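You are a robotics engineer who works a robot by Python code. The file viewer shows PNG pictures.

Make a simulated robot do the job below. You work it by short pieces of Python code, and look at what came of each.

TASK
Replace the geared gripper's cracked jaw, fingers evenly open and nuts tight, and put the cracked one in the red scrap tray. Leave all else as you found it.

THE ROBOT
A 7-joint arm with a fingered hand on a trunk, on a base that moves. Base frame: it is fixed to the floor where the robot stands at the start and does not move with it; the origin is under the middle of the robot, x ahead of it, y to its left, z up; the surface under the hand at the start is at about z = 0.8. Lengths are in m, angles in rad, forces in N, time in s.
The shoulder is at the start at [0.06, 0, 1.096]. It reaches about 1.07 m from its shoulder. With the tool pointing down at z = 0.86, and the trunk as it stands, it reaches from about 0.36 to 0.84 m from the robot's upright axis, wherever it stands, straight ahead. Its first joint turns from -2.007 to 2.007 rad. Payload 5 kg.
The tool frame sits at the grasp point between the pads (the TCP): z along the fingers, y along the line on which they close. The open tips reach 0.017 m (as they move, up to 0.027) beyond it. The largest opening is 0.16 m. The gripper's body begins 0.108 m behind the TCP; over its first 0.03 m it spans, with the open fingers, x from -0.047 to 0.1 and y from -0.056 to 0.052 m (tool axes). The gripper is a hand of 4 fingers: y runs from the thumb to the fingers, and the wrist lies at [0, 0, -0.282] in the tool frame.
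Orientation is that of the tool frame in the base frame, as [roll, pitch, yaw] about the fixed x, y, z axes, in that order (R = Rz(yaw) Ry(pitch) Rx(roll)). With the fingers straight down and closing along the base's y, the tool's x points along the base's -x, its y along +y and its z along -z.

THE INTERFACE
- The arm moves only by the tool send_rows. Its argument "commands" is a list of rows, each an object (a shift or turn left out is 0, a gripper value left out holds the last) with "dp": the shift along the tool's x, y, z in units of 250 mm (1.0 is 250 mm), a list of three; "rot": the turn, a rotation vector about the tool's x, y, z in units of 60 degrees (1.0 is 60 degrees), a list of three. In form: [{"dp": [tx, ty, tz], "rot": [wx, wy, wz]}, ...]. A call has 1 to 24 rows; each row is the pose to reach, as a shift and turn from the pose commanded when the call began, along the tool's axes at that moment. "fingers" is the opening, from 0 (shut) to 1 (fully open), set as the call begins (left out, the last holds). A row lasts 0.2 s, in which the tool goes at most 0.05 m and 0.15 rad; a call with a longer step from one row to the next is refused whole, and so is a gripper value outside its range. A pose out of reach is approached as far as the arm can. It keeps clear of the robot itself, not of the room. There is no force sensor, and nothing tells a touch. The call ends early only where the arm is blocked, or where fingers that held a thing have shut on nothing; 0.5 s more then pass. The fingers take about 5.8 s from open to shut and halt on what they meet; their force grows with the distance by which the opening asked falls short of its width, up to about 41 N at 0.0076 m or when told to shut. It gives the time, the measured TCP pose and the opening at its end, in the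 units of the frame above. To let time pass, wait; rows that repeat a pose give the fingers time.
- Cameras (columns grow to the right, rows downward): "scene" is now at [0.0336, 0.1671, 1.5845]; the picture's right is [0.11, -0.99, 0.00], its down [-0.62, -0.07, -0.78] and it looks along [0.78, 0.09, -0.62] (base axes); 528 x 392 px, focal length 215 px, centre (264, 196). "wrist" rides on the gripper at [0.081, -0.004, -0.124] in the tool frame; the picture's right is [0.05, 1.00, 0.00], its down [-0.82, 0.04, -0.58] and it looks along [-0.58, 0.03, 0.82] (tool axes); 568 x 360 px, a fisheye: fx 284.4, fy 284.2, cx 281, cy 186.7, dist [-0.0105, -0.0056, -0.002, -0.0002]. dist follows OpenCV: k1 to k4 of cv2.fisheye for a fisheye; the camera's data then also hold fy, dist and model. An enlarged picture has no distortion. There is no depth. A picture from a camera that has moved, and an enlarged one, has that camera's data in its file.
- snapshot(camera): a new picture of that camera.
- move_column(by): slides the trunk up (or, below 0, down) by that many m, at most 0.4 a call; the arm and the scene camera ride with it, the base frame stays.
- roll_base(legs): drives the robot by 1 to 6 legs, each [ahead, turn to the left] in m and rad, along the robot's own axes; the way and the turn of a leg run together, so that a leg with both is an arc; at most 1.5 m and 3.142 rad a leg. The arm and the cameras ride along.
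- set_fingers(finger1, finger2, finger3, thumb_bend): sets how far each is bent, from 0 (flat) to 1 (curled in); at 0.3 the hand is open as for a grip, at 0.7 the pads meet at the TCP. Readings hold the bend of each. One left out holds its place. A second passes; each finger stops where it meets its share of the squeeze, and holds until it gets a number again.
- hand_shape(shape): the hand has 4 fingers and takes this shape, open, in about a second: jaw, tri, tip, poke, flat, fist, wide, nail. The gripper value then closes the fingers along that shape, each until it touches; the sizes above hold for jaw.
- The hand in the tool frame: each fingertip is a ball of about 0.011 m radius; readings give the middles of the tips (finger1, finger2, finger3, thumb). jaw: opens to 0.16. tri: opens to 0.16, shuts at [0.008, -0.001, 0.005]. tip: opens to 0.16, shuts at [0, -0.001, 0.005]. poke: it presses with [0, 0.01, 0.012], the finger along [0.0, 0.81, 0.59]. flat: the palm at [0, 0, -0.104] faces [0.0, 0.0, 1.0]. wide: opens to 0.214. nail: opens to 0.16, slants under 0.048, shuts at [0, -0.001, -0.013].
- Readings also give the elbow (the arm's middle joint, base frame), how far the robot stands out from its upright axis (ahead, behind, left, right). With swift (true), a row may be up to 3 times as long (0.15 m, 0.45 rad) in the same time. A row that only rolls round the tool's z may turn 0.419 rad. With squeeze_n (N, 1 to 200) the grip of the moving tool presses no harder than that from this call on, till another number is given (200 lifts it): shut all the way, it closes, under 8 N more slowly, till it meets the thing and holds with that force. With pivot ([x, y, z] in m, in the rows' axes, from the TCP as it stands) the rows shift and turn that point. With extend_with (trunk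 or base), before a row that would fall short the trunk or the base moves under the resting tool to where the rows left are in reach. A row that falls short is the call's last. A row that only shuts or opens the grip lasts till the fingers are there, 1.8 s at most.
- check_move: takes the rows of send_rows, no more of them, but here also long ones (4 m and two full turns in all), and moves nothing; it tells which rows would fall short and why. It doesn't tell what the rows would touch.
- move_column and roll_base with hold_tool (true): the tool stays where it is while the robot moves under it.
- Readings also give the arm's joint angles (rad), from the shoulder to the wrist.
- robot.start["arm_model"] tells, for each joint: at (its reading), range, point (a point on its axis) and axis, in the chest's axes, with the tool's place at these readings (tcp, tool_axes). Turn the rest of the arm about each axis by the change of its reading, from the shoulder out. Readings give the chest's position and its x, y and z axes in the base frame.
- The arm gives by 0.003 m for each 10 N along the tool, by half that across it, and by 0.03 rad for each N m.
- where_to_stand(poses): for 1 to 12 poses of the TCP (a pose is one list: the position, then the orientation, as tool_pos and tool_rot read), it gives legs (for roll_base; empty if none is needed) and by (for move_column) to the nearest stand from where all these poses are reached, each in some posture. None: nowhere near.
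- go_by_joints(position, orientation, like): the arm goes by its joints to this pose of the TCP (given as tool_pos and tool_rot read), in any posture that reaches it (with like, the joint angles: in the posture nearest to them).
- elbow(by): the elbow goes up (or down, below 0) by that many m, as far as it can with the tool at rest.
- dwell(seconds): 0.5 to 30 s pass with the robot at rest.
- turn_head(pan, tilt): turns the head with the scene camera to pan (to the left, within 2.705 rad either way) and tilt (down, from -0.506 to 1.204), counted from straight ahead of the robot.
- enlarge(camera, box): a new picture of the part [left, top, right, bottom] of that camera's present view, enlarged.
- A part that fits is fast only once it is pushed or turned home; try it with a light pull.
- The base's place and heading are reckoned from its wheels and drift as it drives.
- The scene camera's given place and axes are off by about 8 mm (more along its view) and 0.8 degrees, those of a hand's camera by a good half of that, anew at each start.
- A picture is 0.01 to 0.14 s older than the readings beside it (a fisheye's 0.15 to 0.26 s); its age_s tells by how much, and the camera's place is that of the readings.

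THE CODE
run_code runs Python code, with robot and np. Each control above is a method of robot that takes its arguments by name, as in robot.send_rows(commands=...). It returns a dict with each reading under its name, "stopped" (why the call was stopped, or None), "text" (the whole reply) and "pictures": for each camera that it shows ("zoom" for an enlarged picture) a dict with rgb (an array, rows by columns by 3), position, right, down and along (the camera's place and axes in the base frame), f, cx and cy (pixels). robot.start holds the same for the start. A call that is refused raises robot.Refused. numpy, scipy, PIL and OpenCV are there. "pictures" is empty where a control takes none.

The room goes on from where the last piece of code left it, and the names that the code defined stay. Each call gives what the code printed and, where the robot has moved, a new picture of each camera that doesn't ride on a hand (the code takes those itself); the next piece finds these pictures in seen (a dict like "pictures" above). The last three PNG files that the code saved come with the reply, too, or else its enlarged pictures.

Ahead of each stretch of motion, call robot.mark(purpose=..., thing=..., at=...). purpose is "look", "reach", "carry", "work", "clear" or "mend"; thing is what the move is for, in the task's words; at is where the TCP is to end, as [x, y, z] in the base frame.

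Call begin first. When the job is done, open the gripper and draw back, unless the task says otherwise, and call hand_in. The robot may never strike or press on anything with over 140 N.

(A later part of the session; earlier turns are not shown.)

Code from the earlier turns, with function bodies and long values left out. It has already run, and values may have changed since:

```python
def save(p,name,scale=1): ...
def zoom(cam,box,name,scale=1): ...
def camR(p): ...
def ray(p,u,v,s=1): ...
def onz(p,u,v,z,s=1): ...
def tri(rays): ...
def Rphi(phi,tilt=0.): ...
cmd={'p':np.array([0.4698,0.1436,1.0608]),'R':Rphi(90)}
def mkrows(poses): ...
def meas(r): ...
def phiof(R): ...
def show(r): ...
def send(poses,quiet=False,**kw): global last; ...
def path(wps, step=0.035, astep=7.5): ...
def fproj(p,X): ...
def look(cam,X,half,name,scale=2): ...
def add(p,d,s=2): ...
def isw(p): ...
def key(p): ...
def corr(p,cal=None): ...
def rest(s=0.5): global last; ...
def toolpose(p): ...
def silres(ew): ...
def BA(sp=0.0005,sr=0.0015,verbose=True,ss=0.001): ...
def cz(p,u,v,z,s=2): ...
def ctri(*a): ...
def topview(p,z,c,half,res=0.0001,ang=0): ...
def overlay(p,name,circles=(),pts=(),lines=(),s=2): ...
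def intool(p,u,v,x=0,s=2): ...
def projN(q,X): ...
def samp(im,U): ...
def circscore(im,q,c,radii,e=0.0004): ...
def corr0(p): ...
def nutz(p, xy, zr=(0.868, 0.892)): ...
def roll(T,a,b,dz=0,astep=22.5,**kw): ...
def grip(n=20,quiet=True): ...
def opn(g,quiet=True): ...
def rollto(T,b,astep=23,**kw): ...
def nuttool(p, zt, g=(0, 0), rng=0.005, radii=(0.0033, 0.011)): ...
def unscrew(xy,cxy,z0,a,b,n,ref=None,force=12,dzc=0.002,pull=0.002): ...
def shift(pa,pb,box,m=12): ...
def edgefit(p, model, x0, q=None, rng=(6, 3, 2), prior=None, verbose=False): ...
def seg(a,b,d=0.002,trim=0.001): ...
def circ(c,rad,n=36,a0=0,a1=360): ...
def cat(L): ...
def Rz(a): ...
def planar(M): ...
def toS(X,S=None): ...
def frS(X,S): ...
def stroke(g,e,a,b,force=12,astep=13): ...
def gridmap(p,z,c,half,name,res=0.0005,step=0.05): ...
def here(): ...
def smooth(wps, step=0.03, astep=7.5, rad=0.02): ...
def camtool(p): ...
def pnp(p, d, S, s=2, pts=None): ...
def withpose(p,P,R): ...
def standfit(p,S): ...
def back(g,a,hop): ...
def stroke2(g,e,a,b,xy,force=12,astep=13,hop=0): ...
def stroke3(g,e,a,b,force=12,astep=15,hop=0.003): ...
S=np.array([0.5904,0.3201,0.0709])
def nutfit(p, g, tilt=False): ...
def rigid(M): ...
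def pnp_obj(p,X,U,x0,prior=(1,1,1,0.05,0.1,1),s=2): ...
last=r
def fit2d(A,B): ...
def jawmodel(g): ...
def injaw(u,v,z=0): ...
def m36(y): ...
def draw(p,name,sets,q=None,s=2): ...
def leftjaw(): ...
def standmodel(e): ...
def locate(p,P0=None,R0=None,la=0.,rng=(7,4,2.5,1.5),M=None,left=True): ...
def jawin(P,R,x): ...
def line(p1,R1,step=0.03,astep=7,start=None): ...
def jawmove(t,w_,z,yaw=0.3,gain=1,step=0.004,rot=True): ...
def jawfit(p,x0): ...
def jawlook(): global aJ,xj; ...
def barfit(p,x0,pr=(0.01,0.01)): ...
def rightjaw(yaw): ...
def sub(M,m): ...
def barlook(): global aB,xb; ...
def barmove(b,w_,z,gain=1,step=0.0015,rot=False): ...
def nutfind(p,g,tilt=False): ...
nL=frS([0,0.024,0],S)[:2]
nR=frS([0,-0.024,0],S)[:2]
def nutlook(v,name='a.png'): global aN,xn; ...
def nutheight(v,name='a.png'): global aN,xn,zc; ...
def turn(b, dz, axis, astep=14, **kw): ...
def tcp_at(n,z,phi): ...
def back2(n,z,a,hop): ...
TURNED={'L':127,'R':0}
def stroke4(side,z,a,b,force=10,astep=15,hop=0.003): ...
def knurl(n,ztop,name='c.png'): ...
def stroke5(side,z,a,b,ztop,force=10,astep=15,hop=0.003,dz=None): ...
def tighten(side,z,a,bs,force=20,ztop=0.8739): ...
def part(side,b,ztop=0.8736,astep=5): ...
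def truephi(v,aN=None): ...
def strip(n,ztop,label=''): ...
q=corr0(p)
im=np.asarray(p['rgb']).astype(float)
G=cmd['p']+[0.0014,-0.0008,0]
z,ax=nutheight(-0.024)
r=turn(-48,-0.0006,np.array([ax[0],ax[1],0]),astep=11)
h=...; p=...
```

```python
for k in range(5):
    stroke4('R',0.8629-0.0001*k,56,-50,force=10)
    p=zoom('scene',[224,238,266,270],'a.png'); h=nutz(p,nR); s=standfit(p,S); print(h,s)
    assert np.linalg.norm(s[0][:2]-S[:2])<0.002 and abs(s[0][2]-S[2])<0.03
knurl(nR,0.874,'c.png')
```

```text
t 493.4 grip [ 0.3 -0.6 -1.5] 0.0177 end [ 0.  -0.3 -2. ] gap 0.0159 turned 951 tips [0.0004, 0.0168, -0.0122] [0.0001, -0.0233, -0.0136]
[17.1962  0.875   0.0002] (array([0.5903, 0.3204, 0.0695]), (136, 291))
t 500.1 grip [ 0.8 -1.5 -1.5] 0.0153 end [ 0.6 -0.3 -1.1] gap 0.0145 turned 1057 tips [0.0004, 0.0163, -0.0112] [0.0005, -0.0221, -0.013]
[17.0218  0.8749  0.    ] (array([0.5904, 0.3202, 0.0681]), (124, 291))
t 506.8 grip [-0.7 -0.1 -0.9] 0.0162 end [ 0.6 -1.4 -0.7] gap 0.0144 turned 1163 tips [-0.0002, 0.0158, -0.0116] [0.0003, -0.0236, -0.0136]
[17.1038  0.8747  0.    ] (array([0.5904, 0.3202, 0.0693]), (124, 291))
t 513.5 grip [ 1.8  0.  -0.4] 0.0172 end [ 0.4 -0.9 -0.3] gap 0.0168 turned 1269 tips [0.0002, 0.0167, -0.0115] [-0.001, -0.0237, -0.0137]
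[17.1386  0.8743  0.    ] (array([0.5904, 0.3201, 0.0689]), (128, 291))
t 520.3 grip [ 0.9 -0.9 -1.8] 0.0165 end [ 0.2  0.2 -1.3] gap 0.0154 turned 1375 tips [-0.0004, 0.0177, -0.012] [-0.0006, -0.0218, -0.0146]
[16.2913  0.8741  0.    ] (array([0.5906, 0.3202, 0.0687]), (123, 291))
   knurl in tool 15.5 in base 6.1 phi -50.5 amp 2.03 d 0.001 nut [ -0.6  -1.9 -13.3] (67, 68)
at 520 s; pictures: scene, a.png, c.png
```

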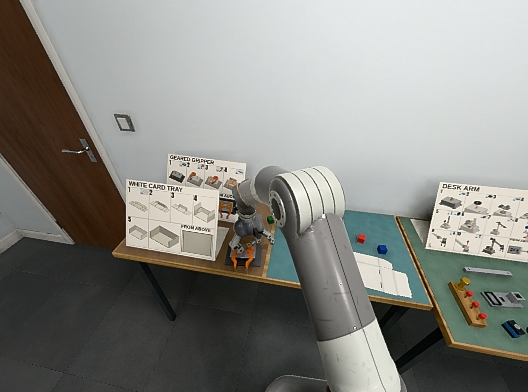

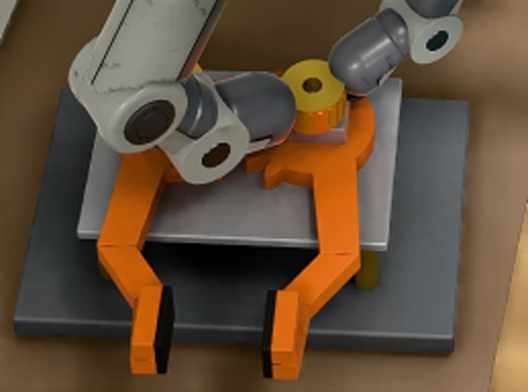

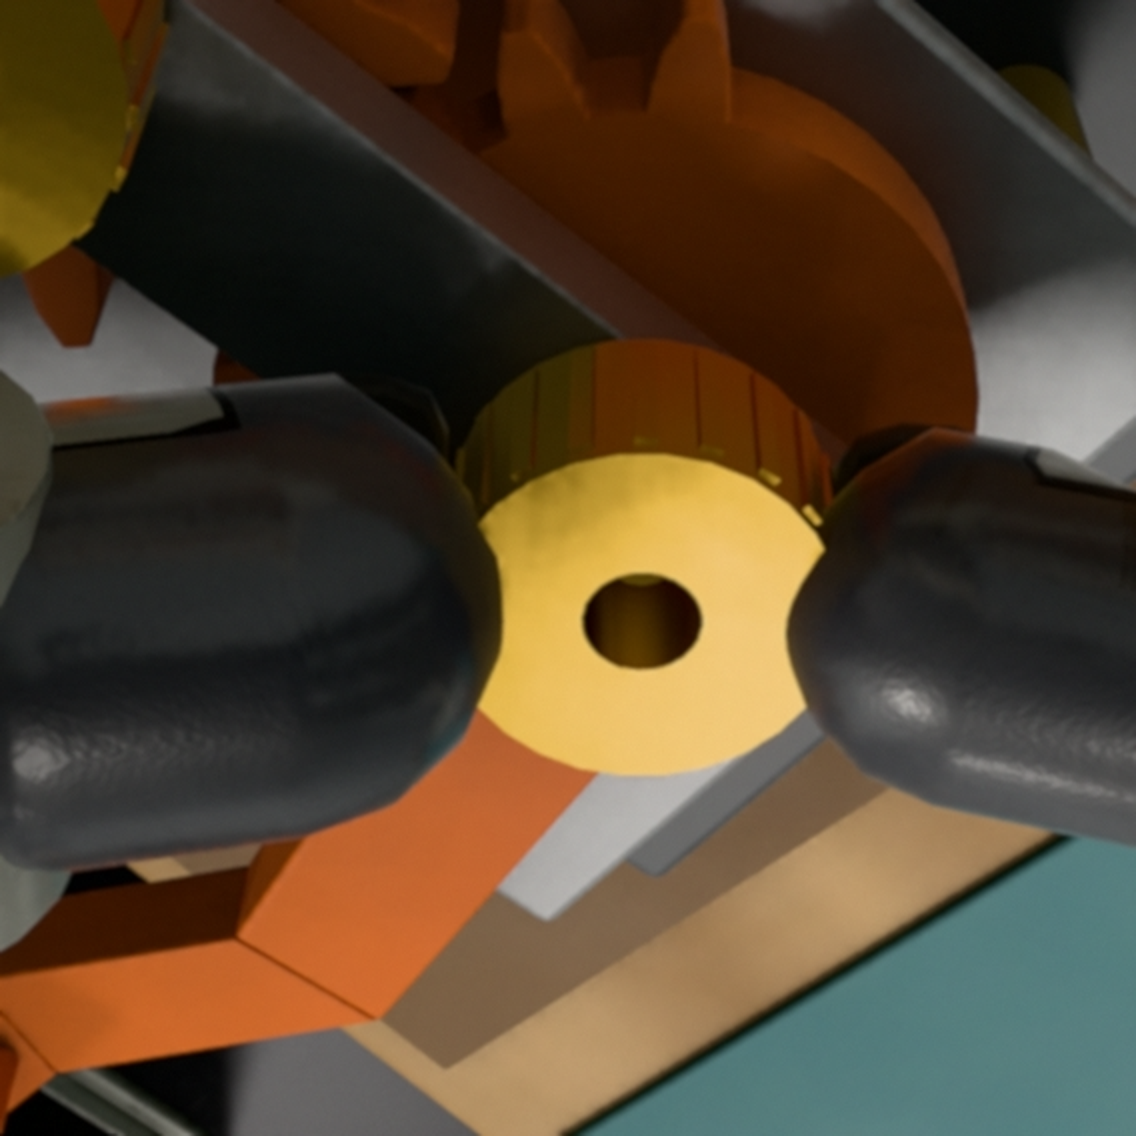

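```python
stroke5('R',0.8622,55,-50,0.8739,force=18,astep=13)
STR=[]; strip(nR,0.8738)
```

```text
knurl in tool 11.4 in base 7.5 phi 54.9 amp 3.41 d 0.0011 nut [ -0.6  -2.5 -12.3] (67, 68)
t 527.1 grip [ 1.  -0.3  0.5] 0.0146 end [-0.7 -1.   0.3] gap 0.0147 turned 1480 tips [-0.0002, 0.016, -0.0126] [-0.0001, -0.0222, -0.0138] None
[15.4211  0.8739 -0.0002] (array([0.5907, 0.3199, 0.0683]), (122, 291))
   knurl in tool 8.5 in base 13.0 phi -50.5 amp 2.13 d 0.001 nut [ -0.3  -2.6 -12.2] (65, 68)
   true phi -47.4 reading -50.4 (219, 468)
at 527 s; pictures: scene, a.png, c.png, d.png
```

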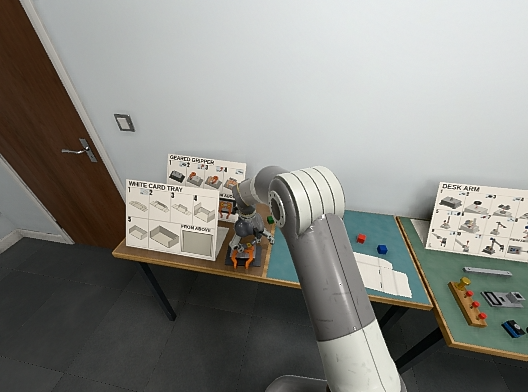

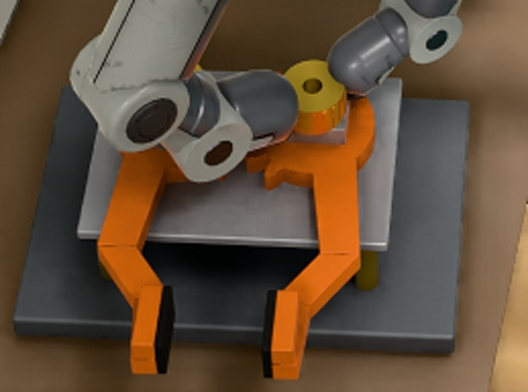

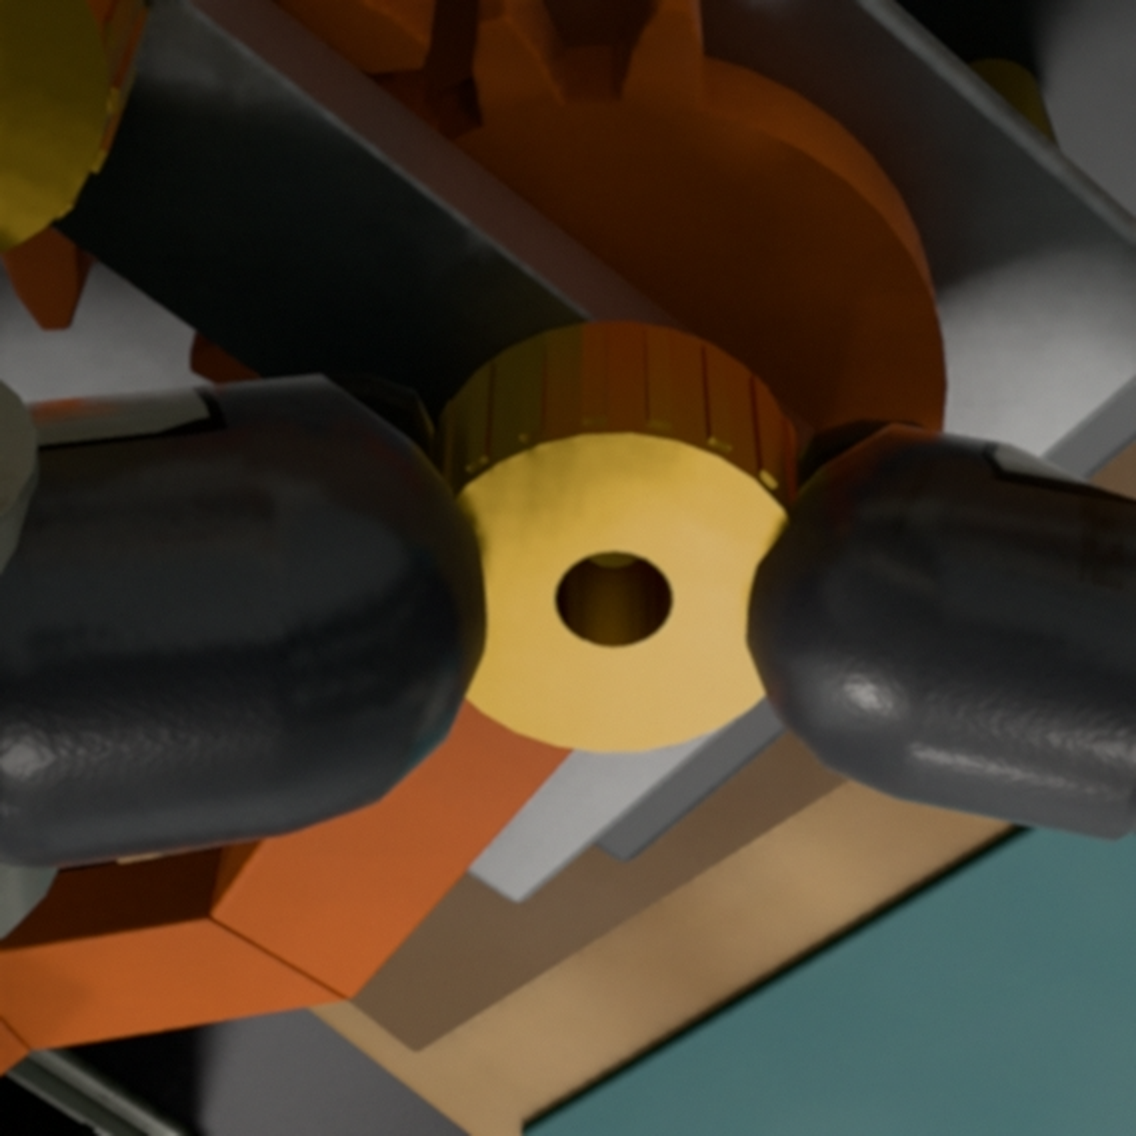

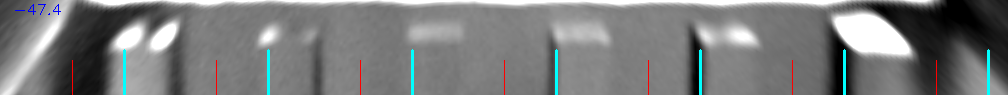

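```python
opn(0.029); r=back2(nR,0.8608,42,0.003); r=grip(28); print(r['finger_gap'],r['fingertips'],r['tool_pos'])
knurl(nR,0.8738); strip(nR,0.8738,'grip')
part('R',0,astep=7); part('R',-13); part('R',-26)
```

```text
0.0182 [[0.0294, 0.1132, -0.0061], [-0.0001, 0.019, -0.012], [-0.0299, 0.114, -0.0065], [0.0004, -0.0235, -0.0142]] [0.5947, 0.2968, 0.86]
   knurl in tool 11.8 in base 12.0 phi 41.8 amp 2.35 d 0.001 nut [  0.3  -2.  -14.1] (66, 68)
   true phi 41.9 reading 41.8 (259, 468)
t 533.0 to 0 gap 0.0136 None (array([0.5902, 0.32  , 0.068 ]), (124, 291))
   knurl in tool 3.6 in base 14.5 phi 0.1 amp 0.77 d 0.0011 nut [  0.9  -2.2 -13.7] (66, 68)
   true phi 4.2 reading 0.1 (225, 468)
t 533.9 to -13 gap 0.0136 None (array([0.5902, 0.3201, 0.0675]), (129, 291))
   knurl in tool 4.3 in base 0.7 phi -13.0 amp 1.83 d 0.0011 nut [  1.   -2.1 -13.9] (66, 68)
   true phi -10.5 reading -13.1 (224, 468)
t 534.7 to -26 gap 0.0129 None (array([0.5904, 0.3202, 0.0648]), (129, 291))
   knurl in tool 3.9 in base 7.0 phi -25.1 amp 2.51 d 0.0011 nut [  1.7  -1.8 -13.6] (65, 68)
   true phi -21.9 reading -25.3 (215, 468)
at 535 s; pictures: scene, a.png, c.png, d.png
```

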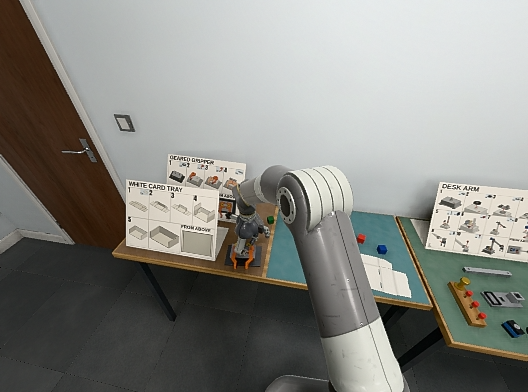

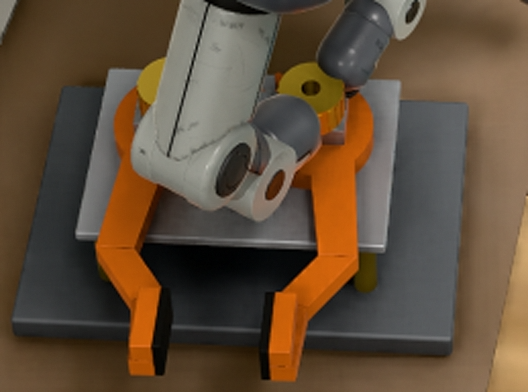

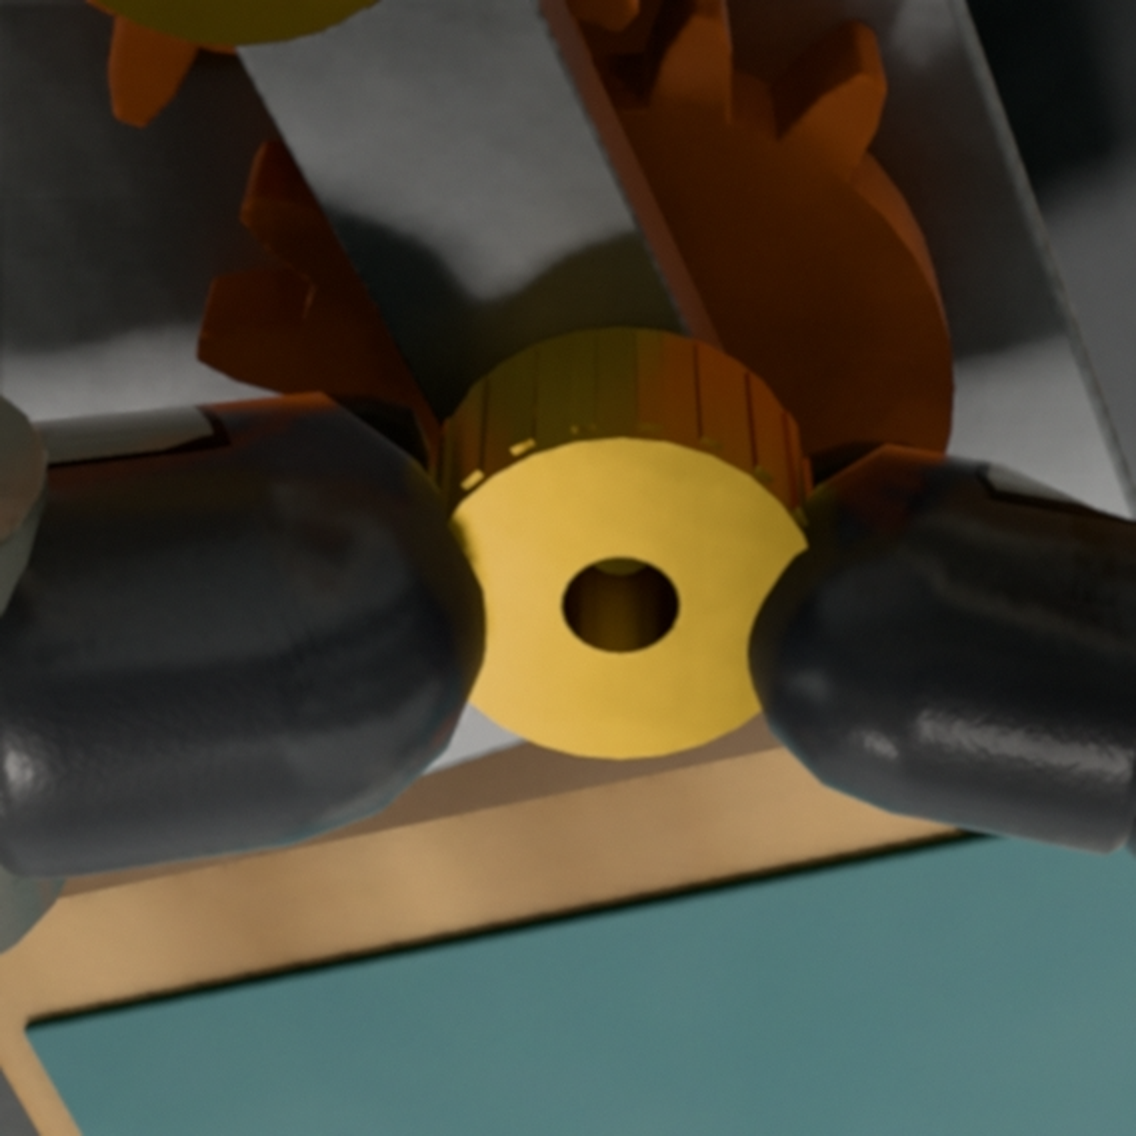

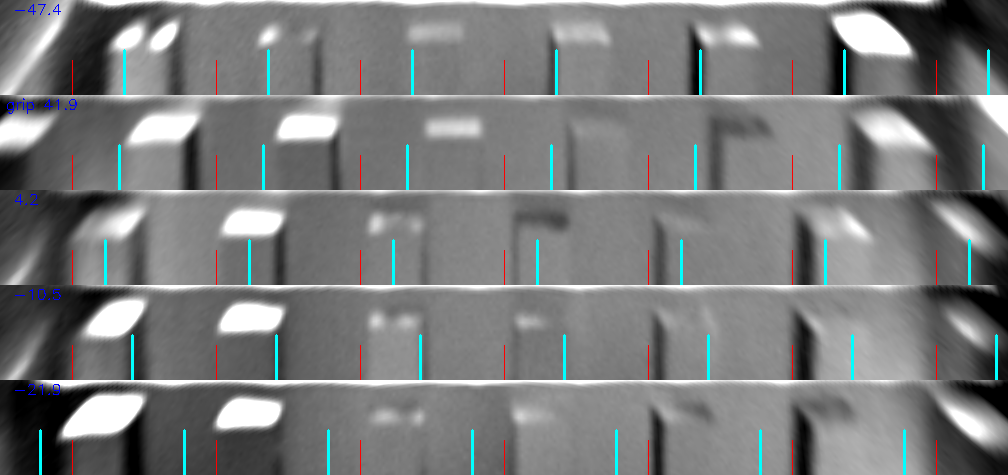

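```python
part('R',-39); p=zoom('scene',[224,238,266,270],'a.png'); print(nutz(p,nR),last['tool_pos'],cmd['p'],last['fingertips'])
```

```text
t 535.6 to -39 gap 0.0129 None (array([0.5922, 0.3218, 0.0285]), (145, 291))
   knurl in tool 3.7 in base 12.6 phi -37.7 amp 2.05 d 0.0011 nut [  3.8  -1.6 -13.1] (65, 68)
   true phi -34.9 reading -37.9 (193, 468)
Traceback (most recent call last):
  File "code111", line 1, in <module>
    part('R',-39); p=zoom('scene',[224,238,266,270],'a.png'); print(nutz(p,nR),last['tool_pos'],cmd['p'],last['fingertips'])
    ~~~~^^^^^^^^^
  File "code98", line 5, in part
    assert not r['stopped'] and abs(s[0][2]-S[2])<0.04
           ^^^^^^^^^^^^^^^^^^^^^^^^^^^^^^^^^^^^^^^^^^^
AssertionError
at 536 s; pictures: scene, a.png, c.png, d.png
```

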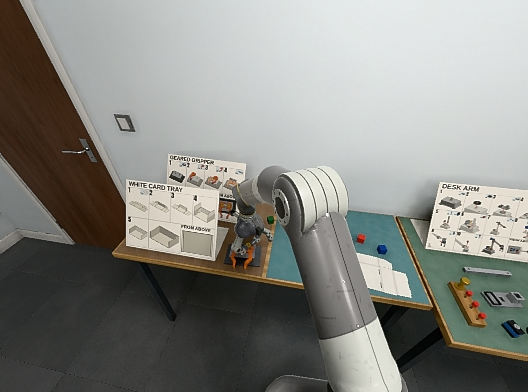

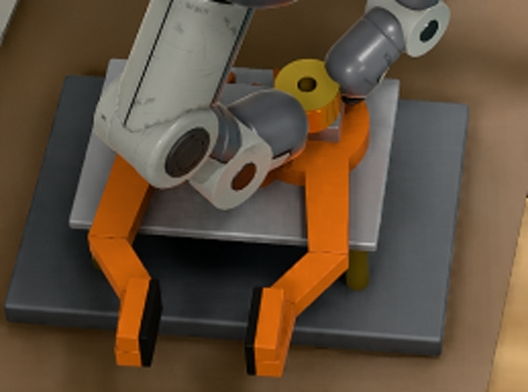

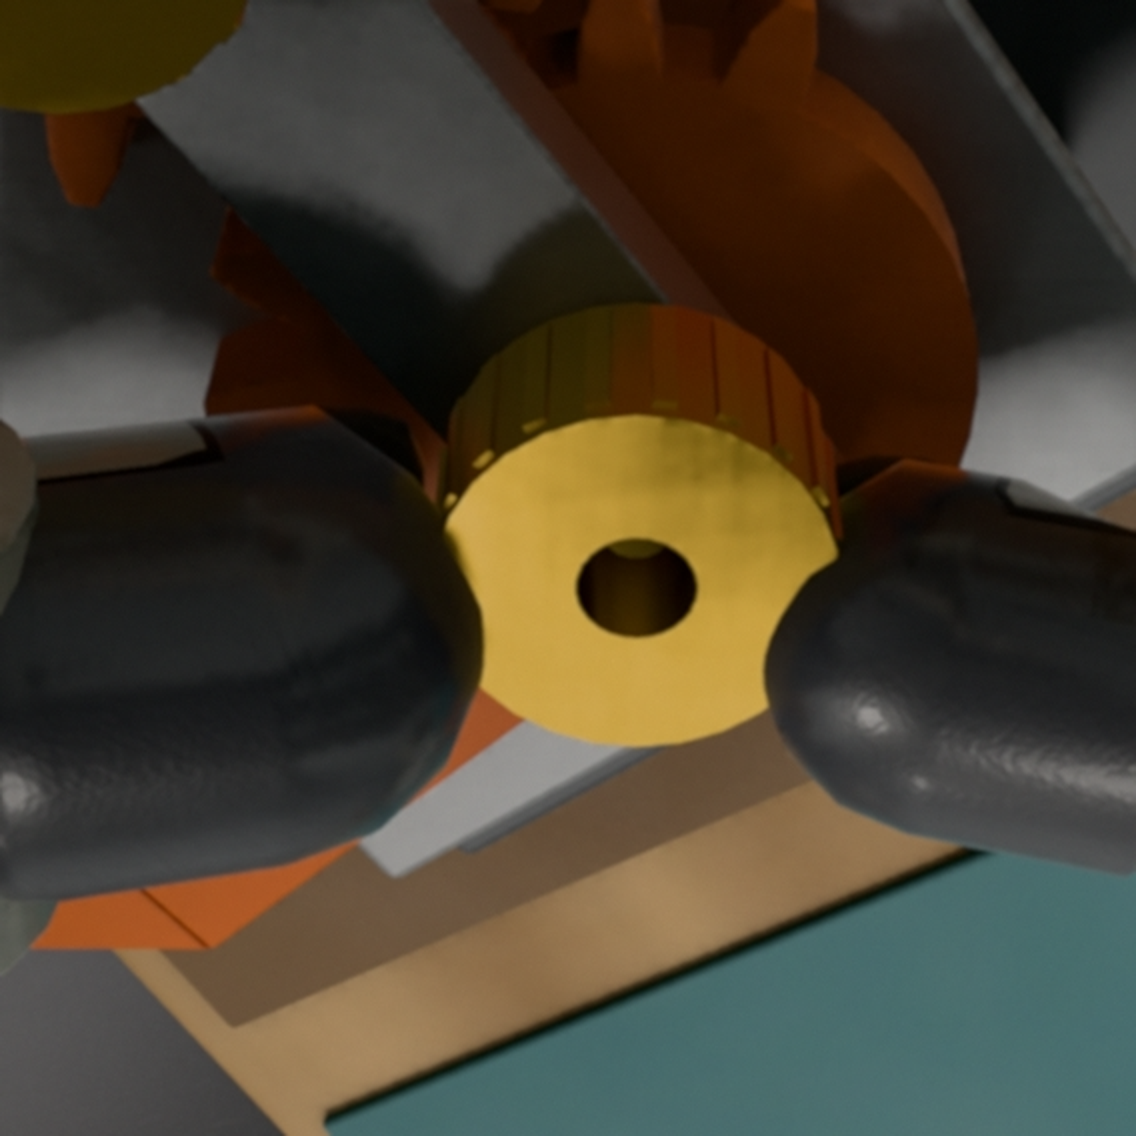

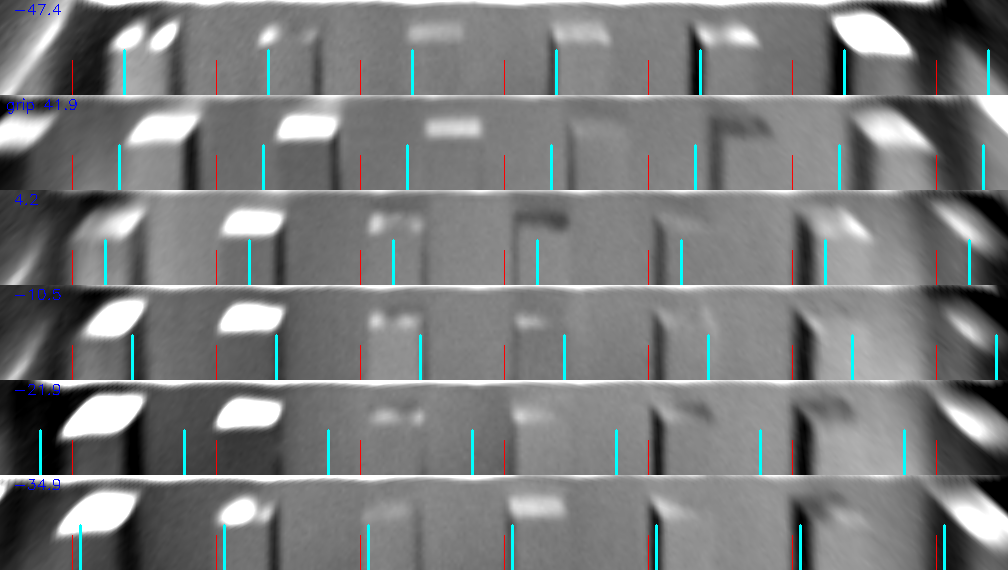

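```python
opn(0.029)
p=zoom('scene',[224,238,266,270],'a.png',2)
fits=[standfit(p,np.array([0.5922,0.3218,a])) for a in (0.0,0.015,0.03,0.045)]; print(fits)
s=max(fits,key=lambda f:f[1][0])[0]
S_old=np.array(S).copy(); S=s+[0.0001,0.0001,0.0032]; nL=frS([0,0.024,0],S)[:2]; nR=frS([0,-0.024,0],S)[:2]; print(S,nL,nR,nutz(p,nR))
STR=[]; strip(nR,0.8736,'open'); knurl(nR,0.8736)
```

```text
[(array([0.5925, 0.322 , 0.0244]), (139, 291)), (array([0.5925, 0.322 , 0.0247]), (137, 291)), (array([0.5925, 0.322 , 0.0246]), (135, 291)), (array([0.5925, 0.322 , 0.0247]), (135, 291))]
[0.5926 0.3221 0.0276] [0.5919 0.3461] [0.5933 0.2981] [19.1611  0.8735 -0.0002]
   true phi -38.8 reading -38.8 (207, 468)
   knurl in tool 1.5 in base 13.6 phi -38.9 amp 1.81 d 0.0011 nut [  0.7  -3.7 -13.8] (68, 68)
at 537 s; pictures: scene, a.png, d.png, c.png
```

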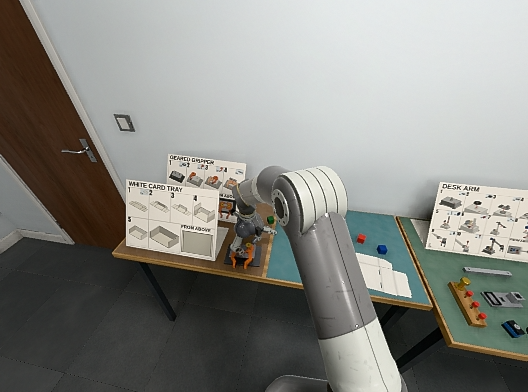

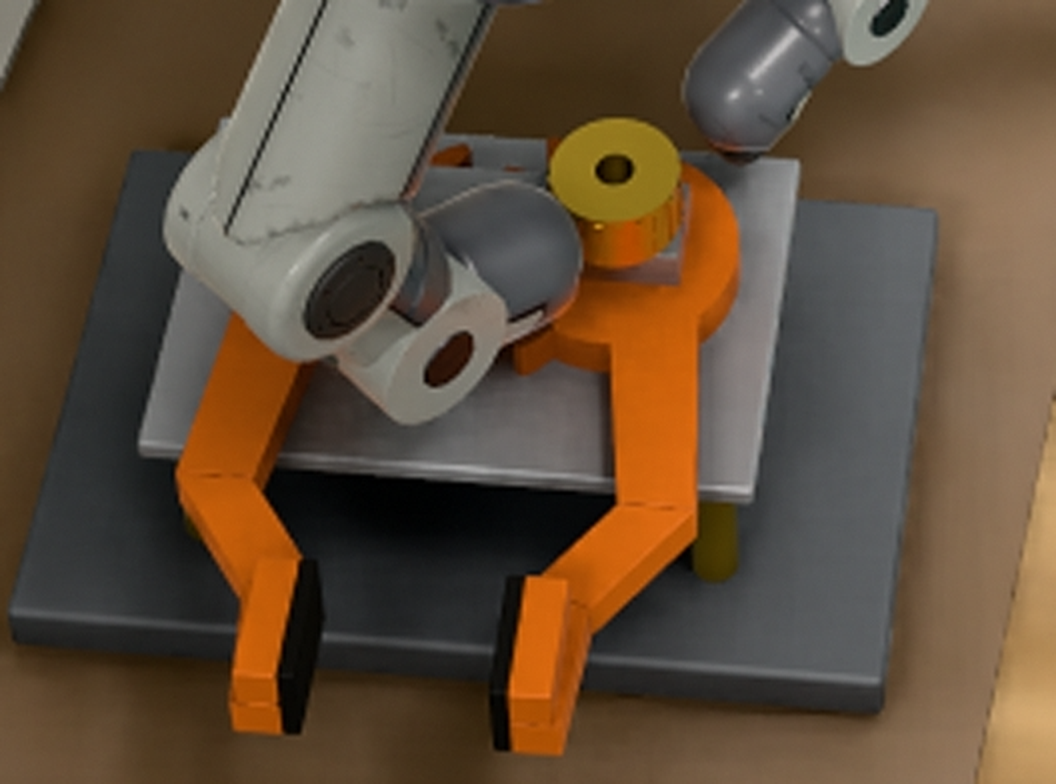

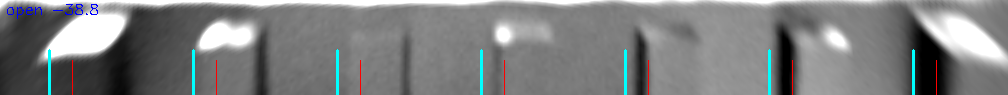

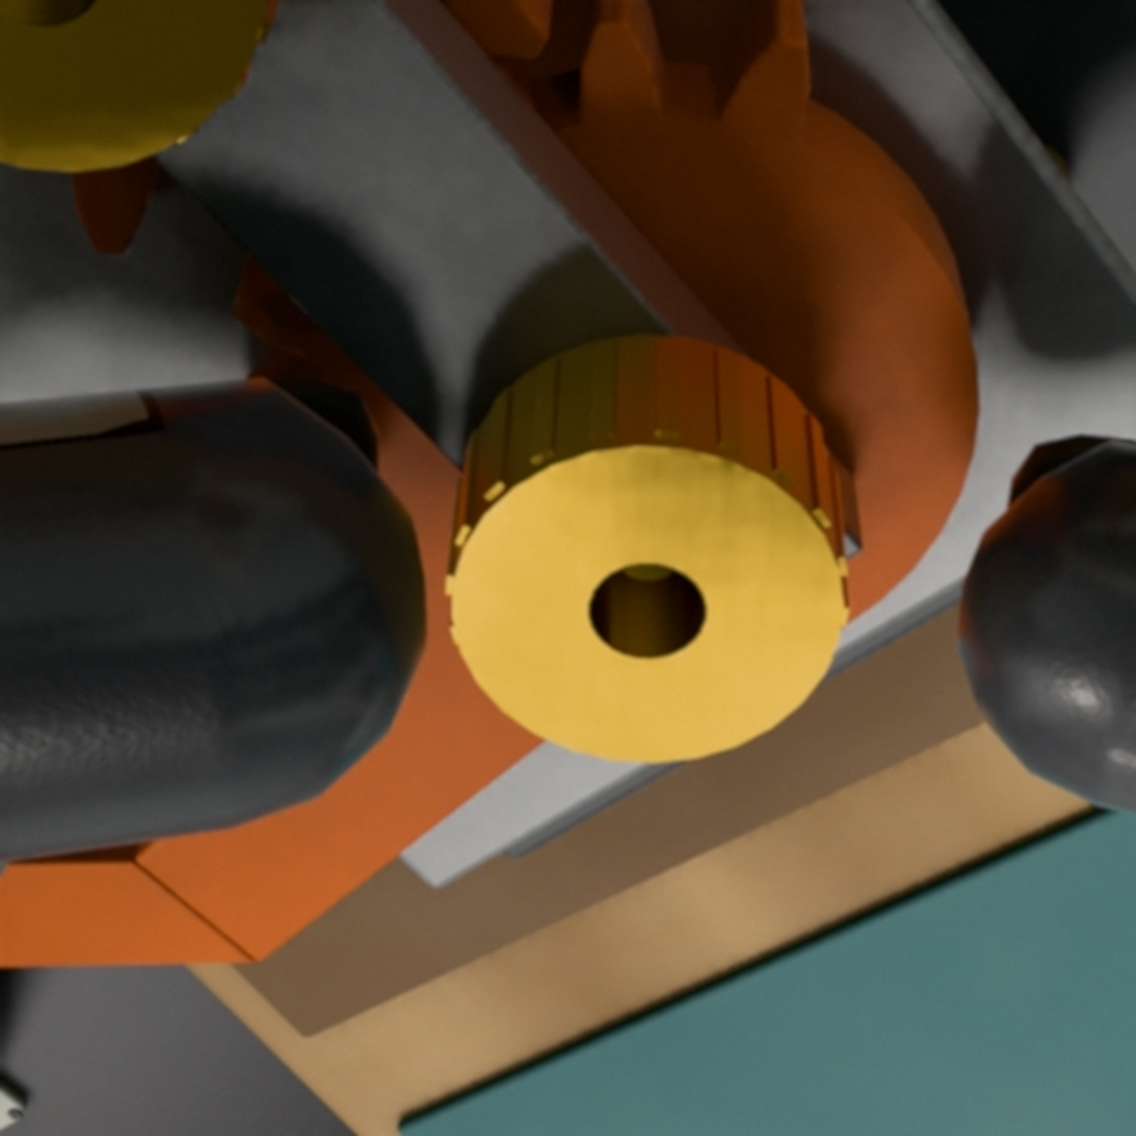

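```python
r=back2(nR,0.8606,21,0.002); r=grip(28); print(r['finger_gap'],r['fingertips'],r['tool_pos'])
knurl(nR,0.8736); strip(nR,0.8736,'grip')
part('R',9); part('R',-3)
```

```text
0.015 [[0.0303, 0.1108, -0.0043], [0.0004, 0.0159, -0.0134], [-0.0301, 0.1139, -0.0061], [-0.0005, -0.0224, -0.0151]] [0.5962, 0.2977, 0.8593]
   knurl in tool 6.9 in base 14.0 phi 20.9 amp 1.45 d 0.001 nut [ -1.1  -2.9 -14.5] (68, 68)
   true phi 20.8 reading 20.9 (215, 468)
t 540.9 to 9 gap 0.0131 None (array([0.5925, 0.3218, 0.0274]), (134, 291))
   knurl in tool 14.9 in base 12.3 phi 9.2 amp 1.24 d 0.0011 nut [ -1.   -2.9 -14. ] (67, 68)
   true phi 9.4 reading 9.2 (219, 468)
t 541.9 to -3 gap 0.0129 None (array([0.5924, 0.3218, 0.0273]), (128, 291))
   knurl in tool 13.0 in base 2.5 phi -2.6 amp 1.24 d 0.0012 nut [ -0.9  -2.8 -13.9] (67, 68)
   true phi 0.0 reading -2.6 (222, 468)
at 542 s; pictures: scene, a.png, c.png, d.png
```

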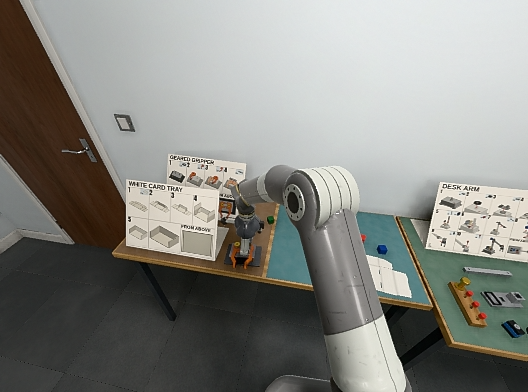

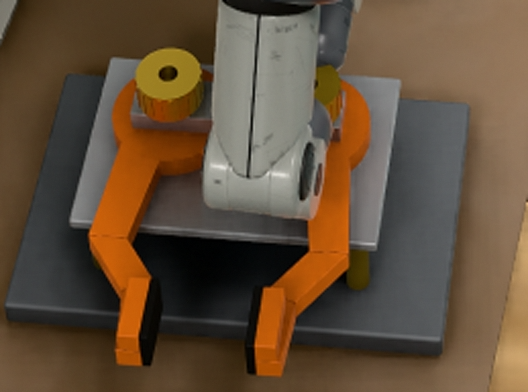

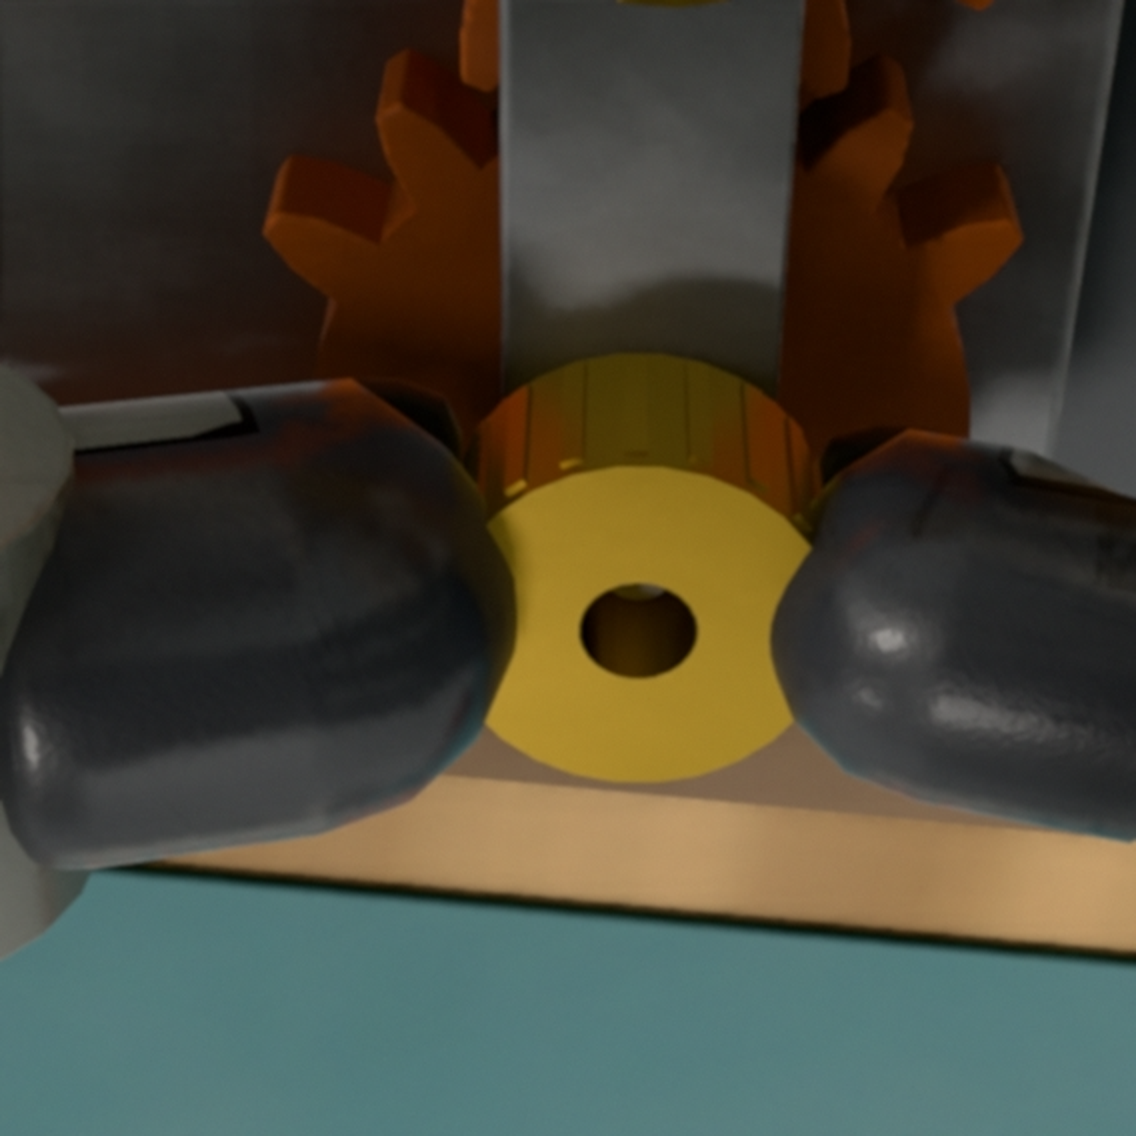

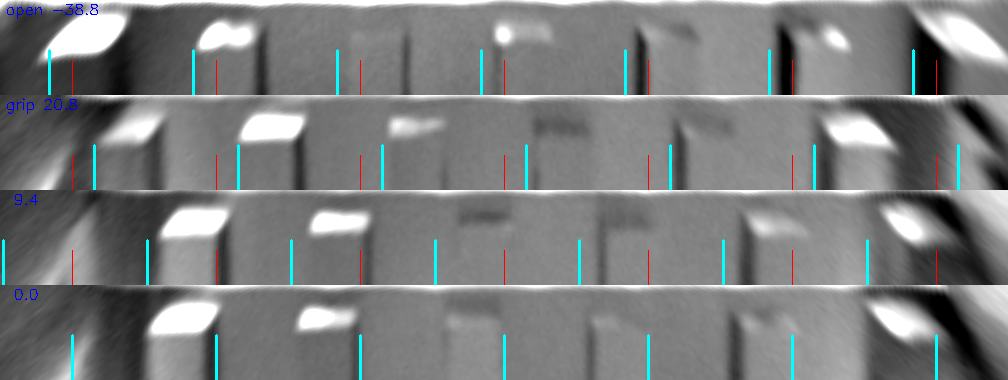

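```python
part('R',-14); part('R',-25); print(last['tool_pos'],cmd['p'])
```

```text
t 543.0 to -14 gap 0.0124 None (array([0.5925, 0.322 , 0.0257]), (146, 291))
   knurl in tool 12.0 in base 10.7 phi -13.3 amp 2.62 d 0.0011 nut [ -1.1  -2.7 -13.7] (67, 68)
   true phi -13.5 reading -13.5 (225, 468)
t 543.9 to -25 gap 0.0118 None (array([0.5926, 0.3219, 0.0251]), (139, 291))
   knurl in tool 3.3 in base 8.6 phi -24.1 amp 3.07 d 0.0011 nut [  0.3  -2.6 -13.2] (68, 68)
   true phi -22.6 reading -24.0 (213, 468)
[0.5953, 0.2951, 0.8617] [0.5953 0.2977 0.8606]
at 544 s; pictures: scene, a.png, c.png, d.png
```

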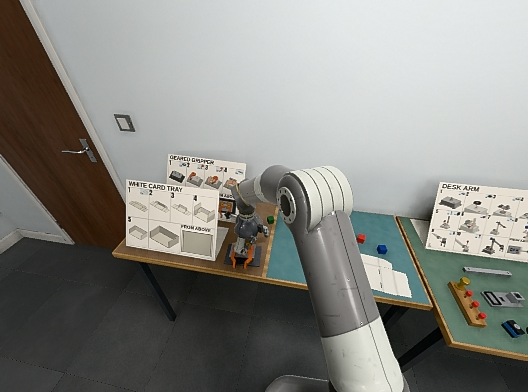

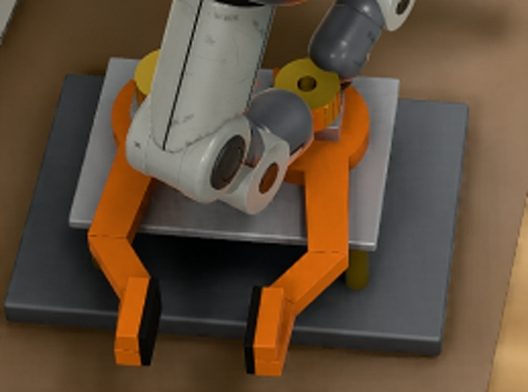

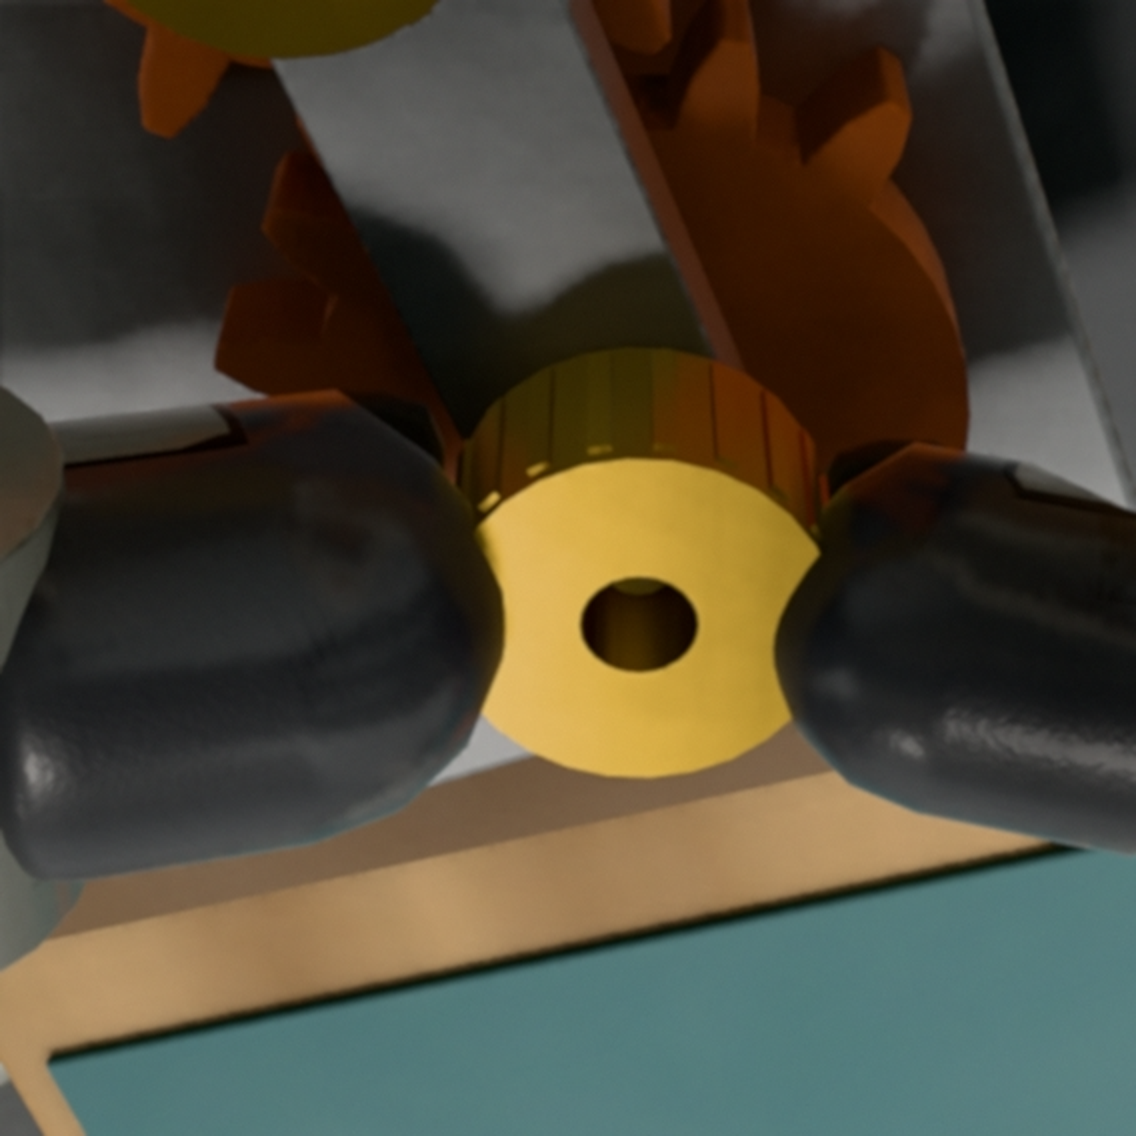

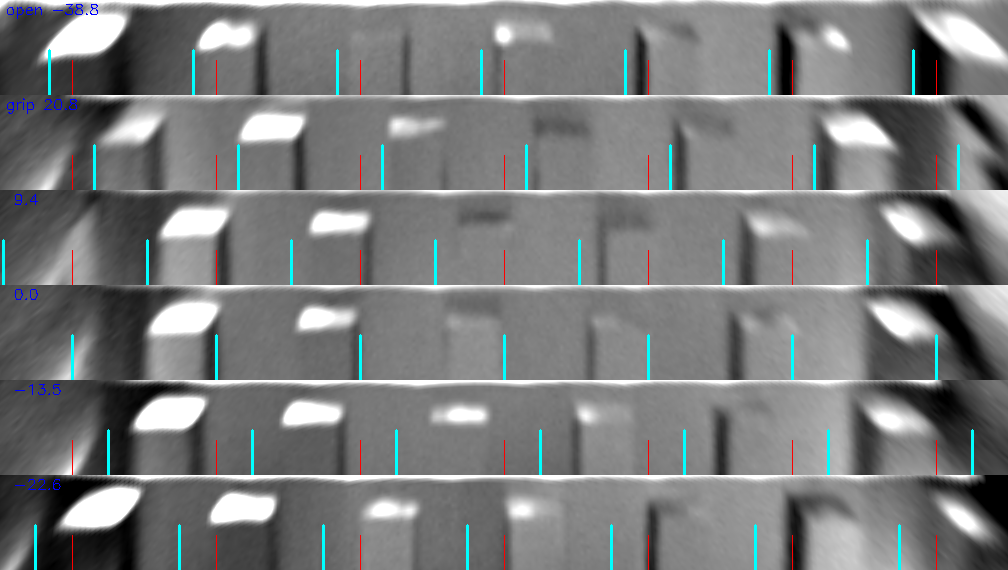

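```python
E=(0.56,0.17,1.0)
robot.mark(purpose='clear',thing='right nut',at=list(E))
opn(0.030); h=here()
ps=smooth([h,(h[0],h[1],0.95,h[3]),(*E,h[3])],step=0.03,rad=0.04)
r=send(ps[:2],quiet=True); r=send(ps[2:],fingers=1.0,squeeze_n=200)
p=zoom('scene',[224,238,266,270],'a.png',2); s=standfit(p,S); print(s,'left',nutz(p,nL),'right',nutz(p,nR)); pF=p
zoom('scene',[110,140,430,310],'b.png',2); print(last['finger_gap'])
```

```text
t 548.0 pos [0.5606 0.1696 0.9997] cmd [0.56 0.17 1.  ] phi -24.9 rerr [-0.14 -0.16  0.15] gap 0.1582 stop None
   q [-0.265, 0.347, 0.075, 1.754, -0.368, 1.22, 0.45] tips [-0.0005, 0.0899, 0.006] [0.0003, -0.0924, 0.0038] bend [0.02, 0.3, 0.02, 0.3]
(array([0.5925, 0.3215, 0.0232]), (155, 291)) left [19.3024  0.8735 -0.0002] right [20.1642  0.8734 -0.0002]
0.1582
at 548 s; pictures: scene, a.png, b.png
```

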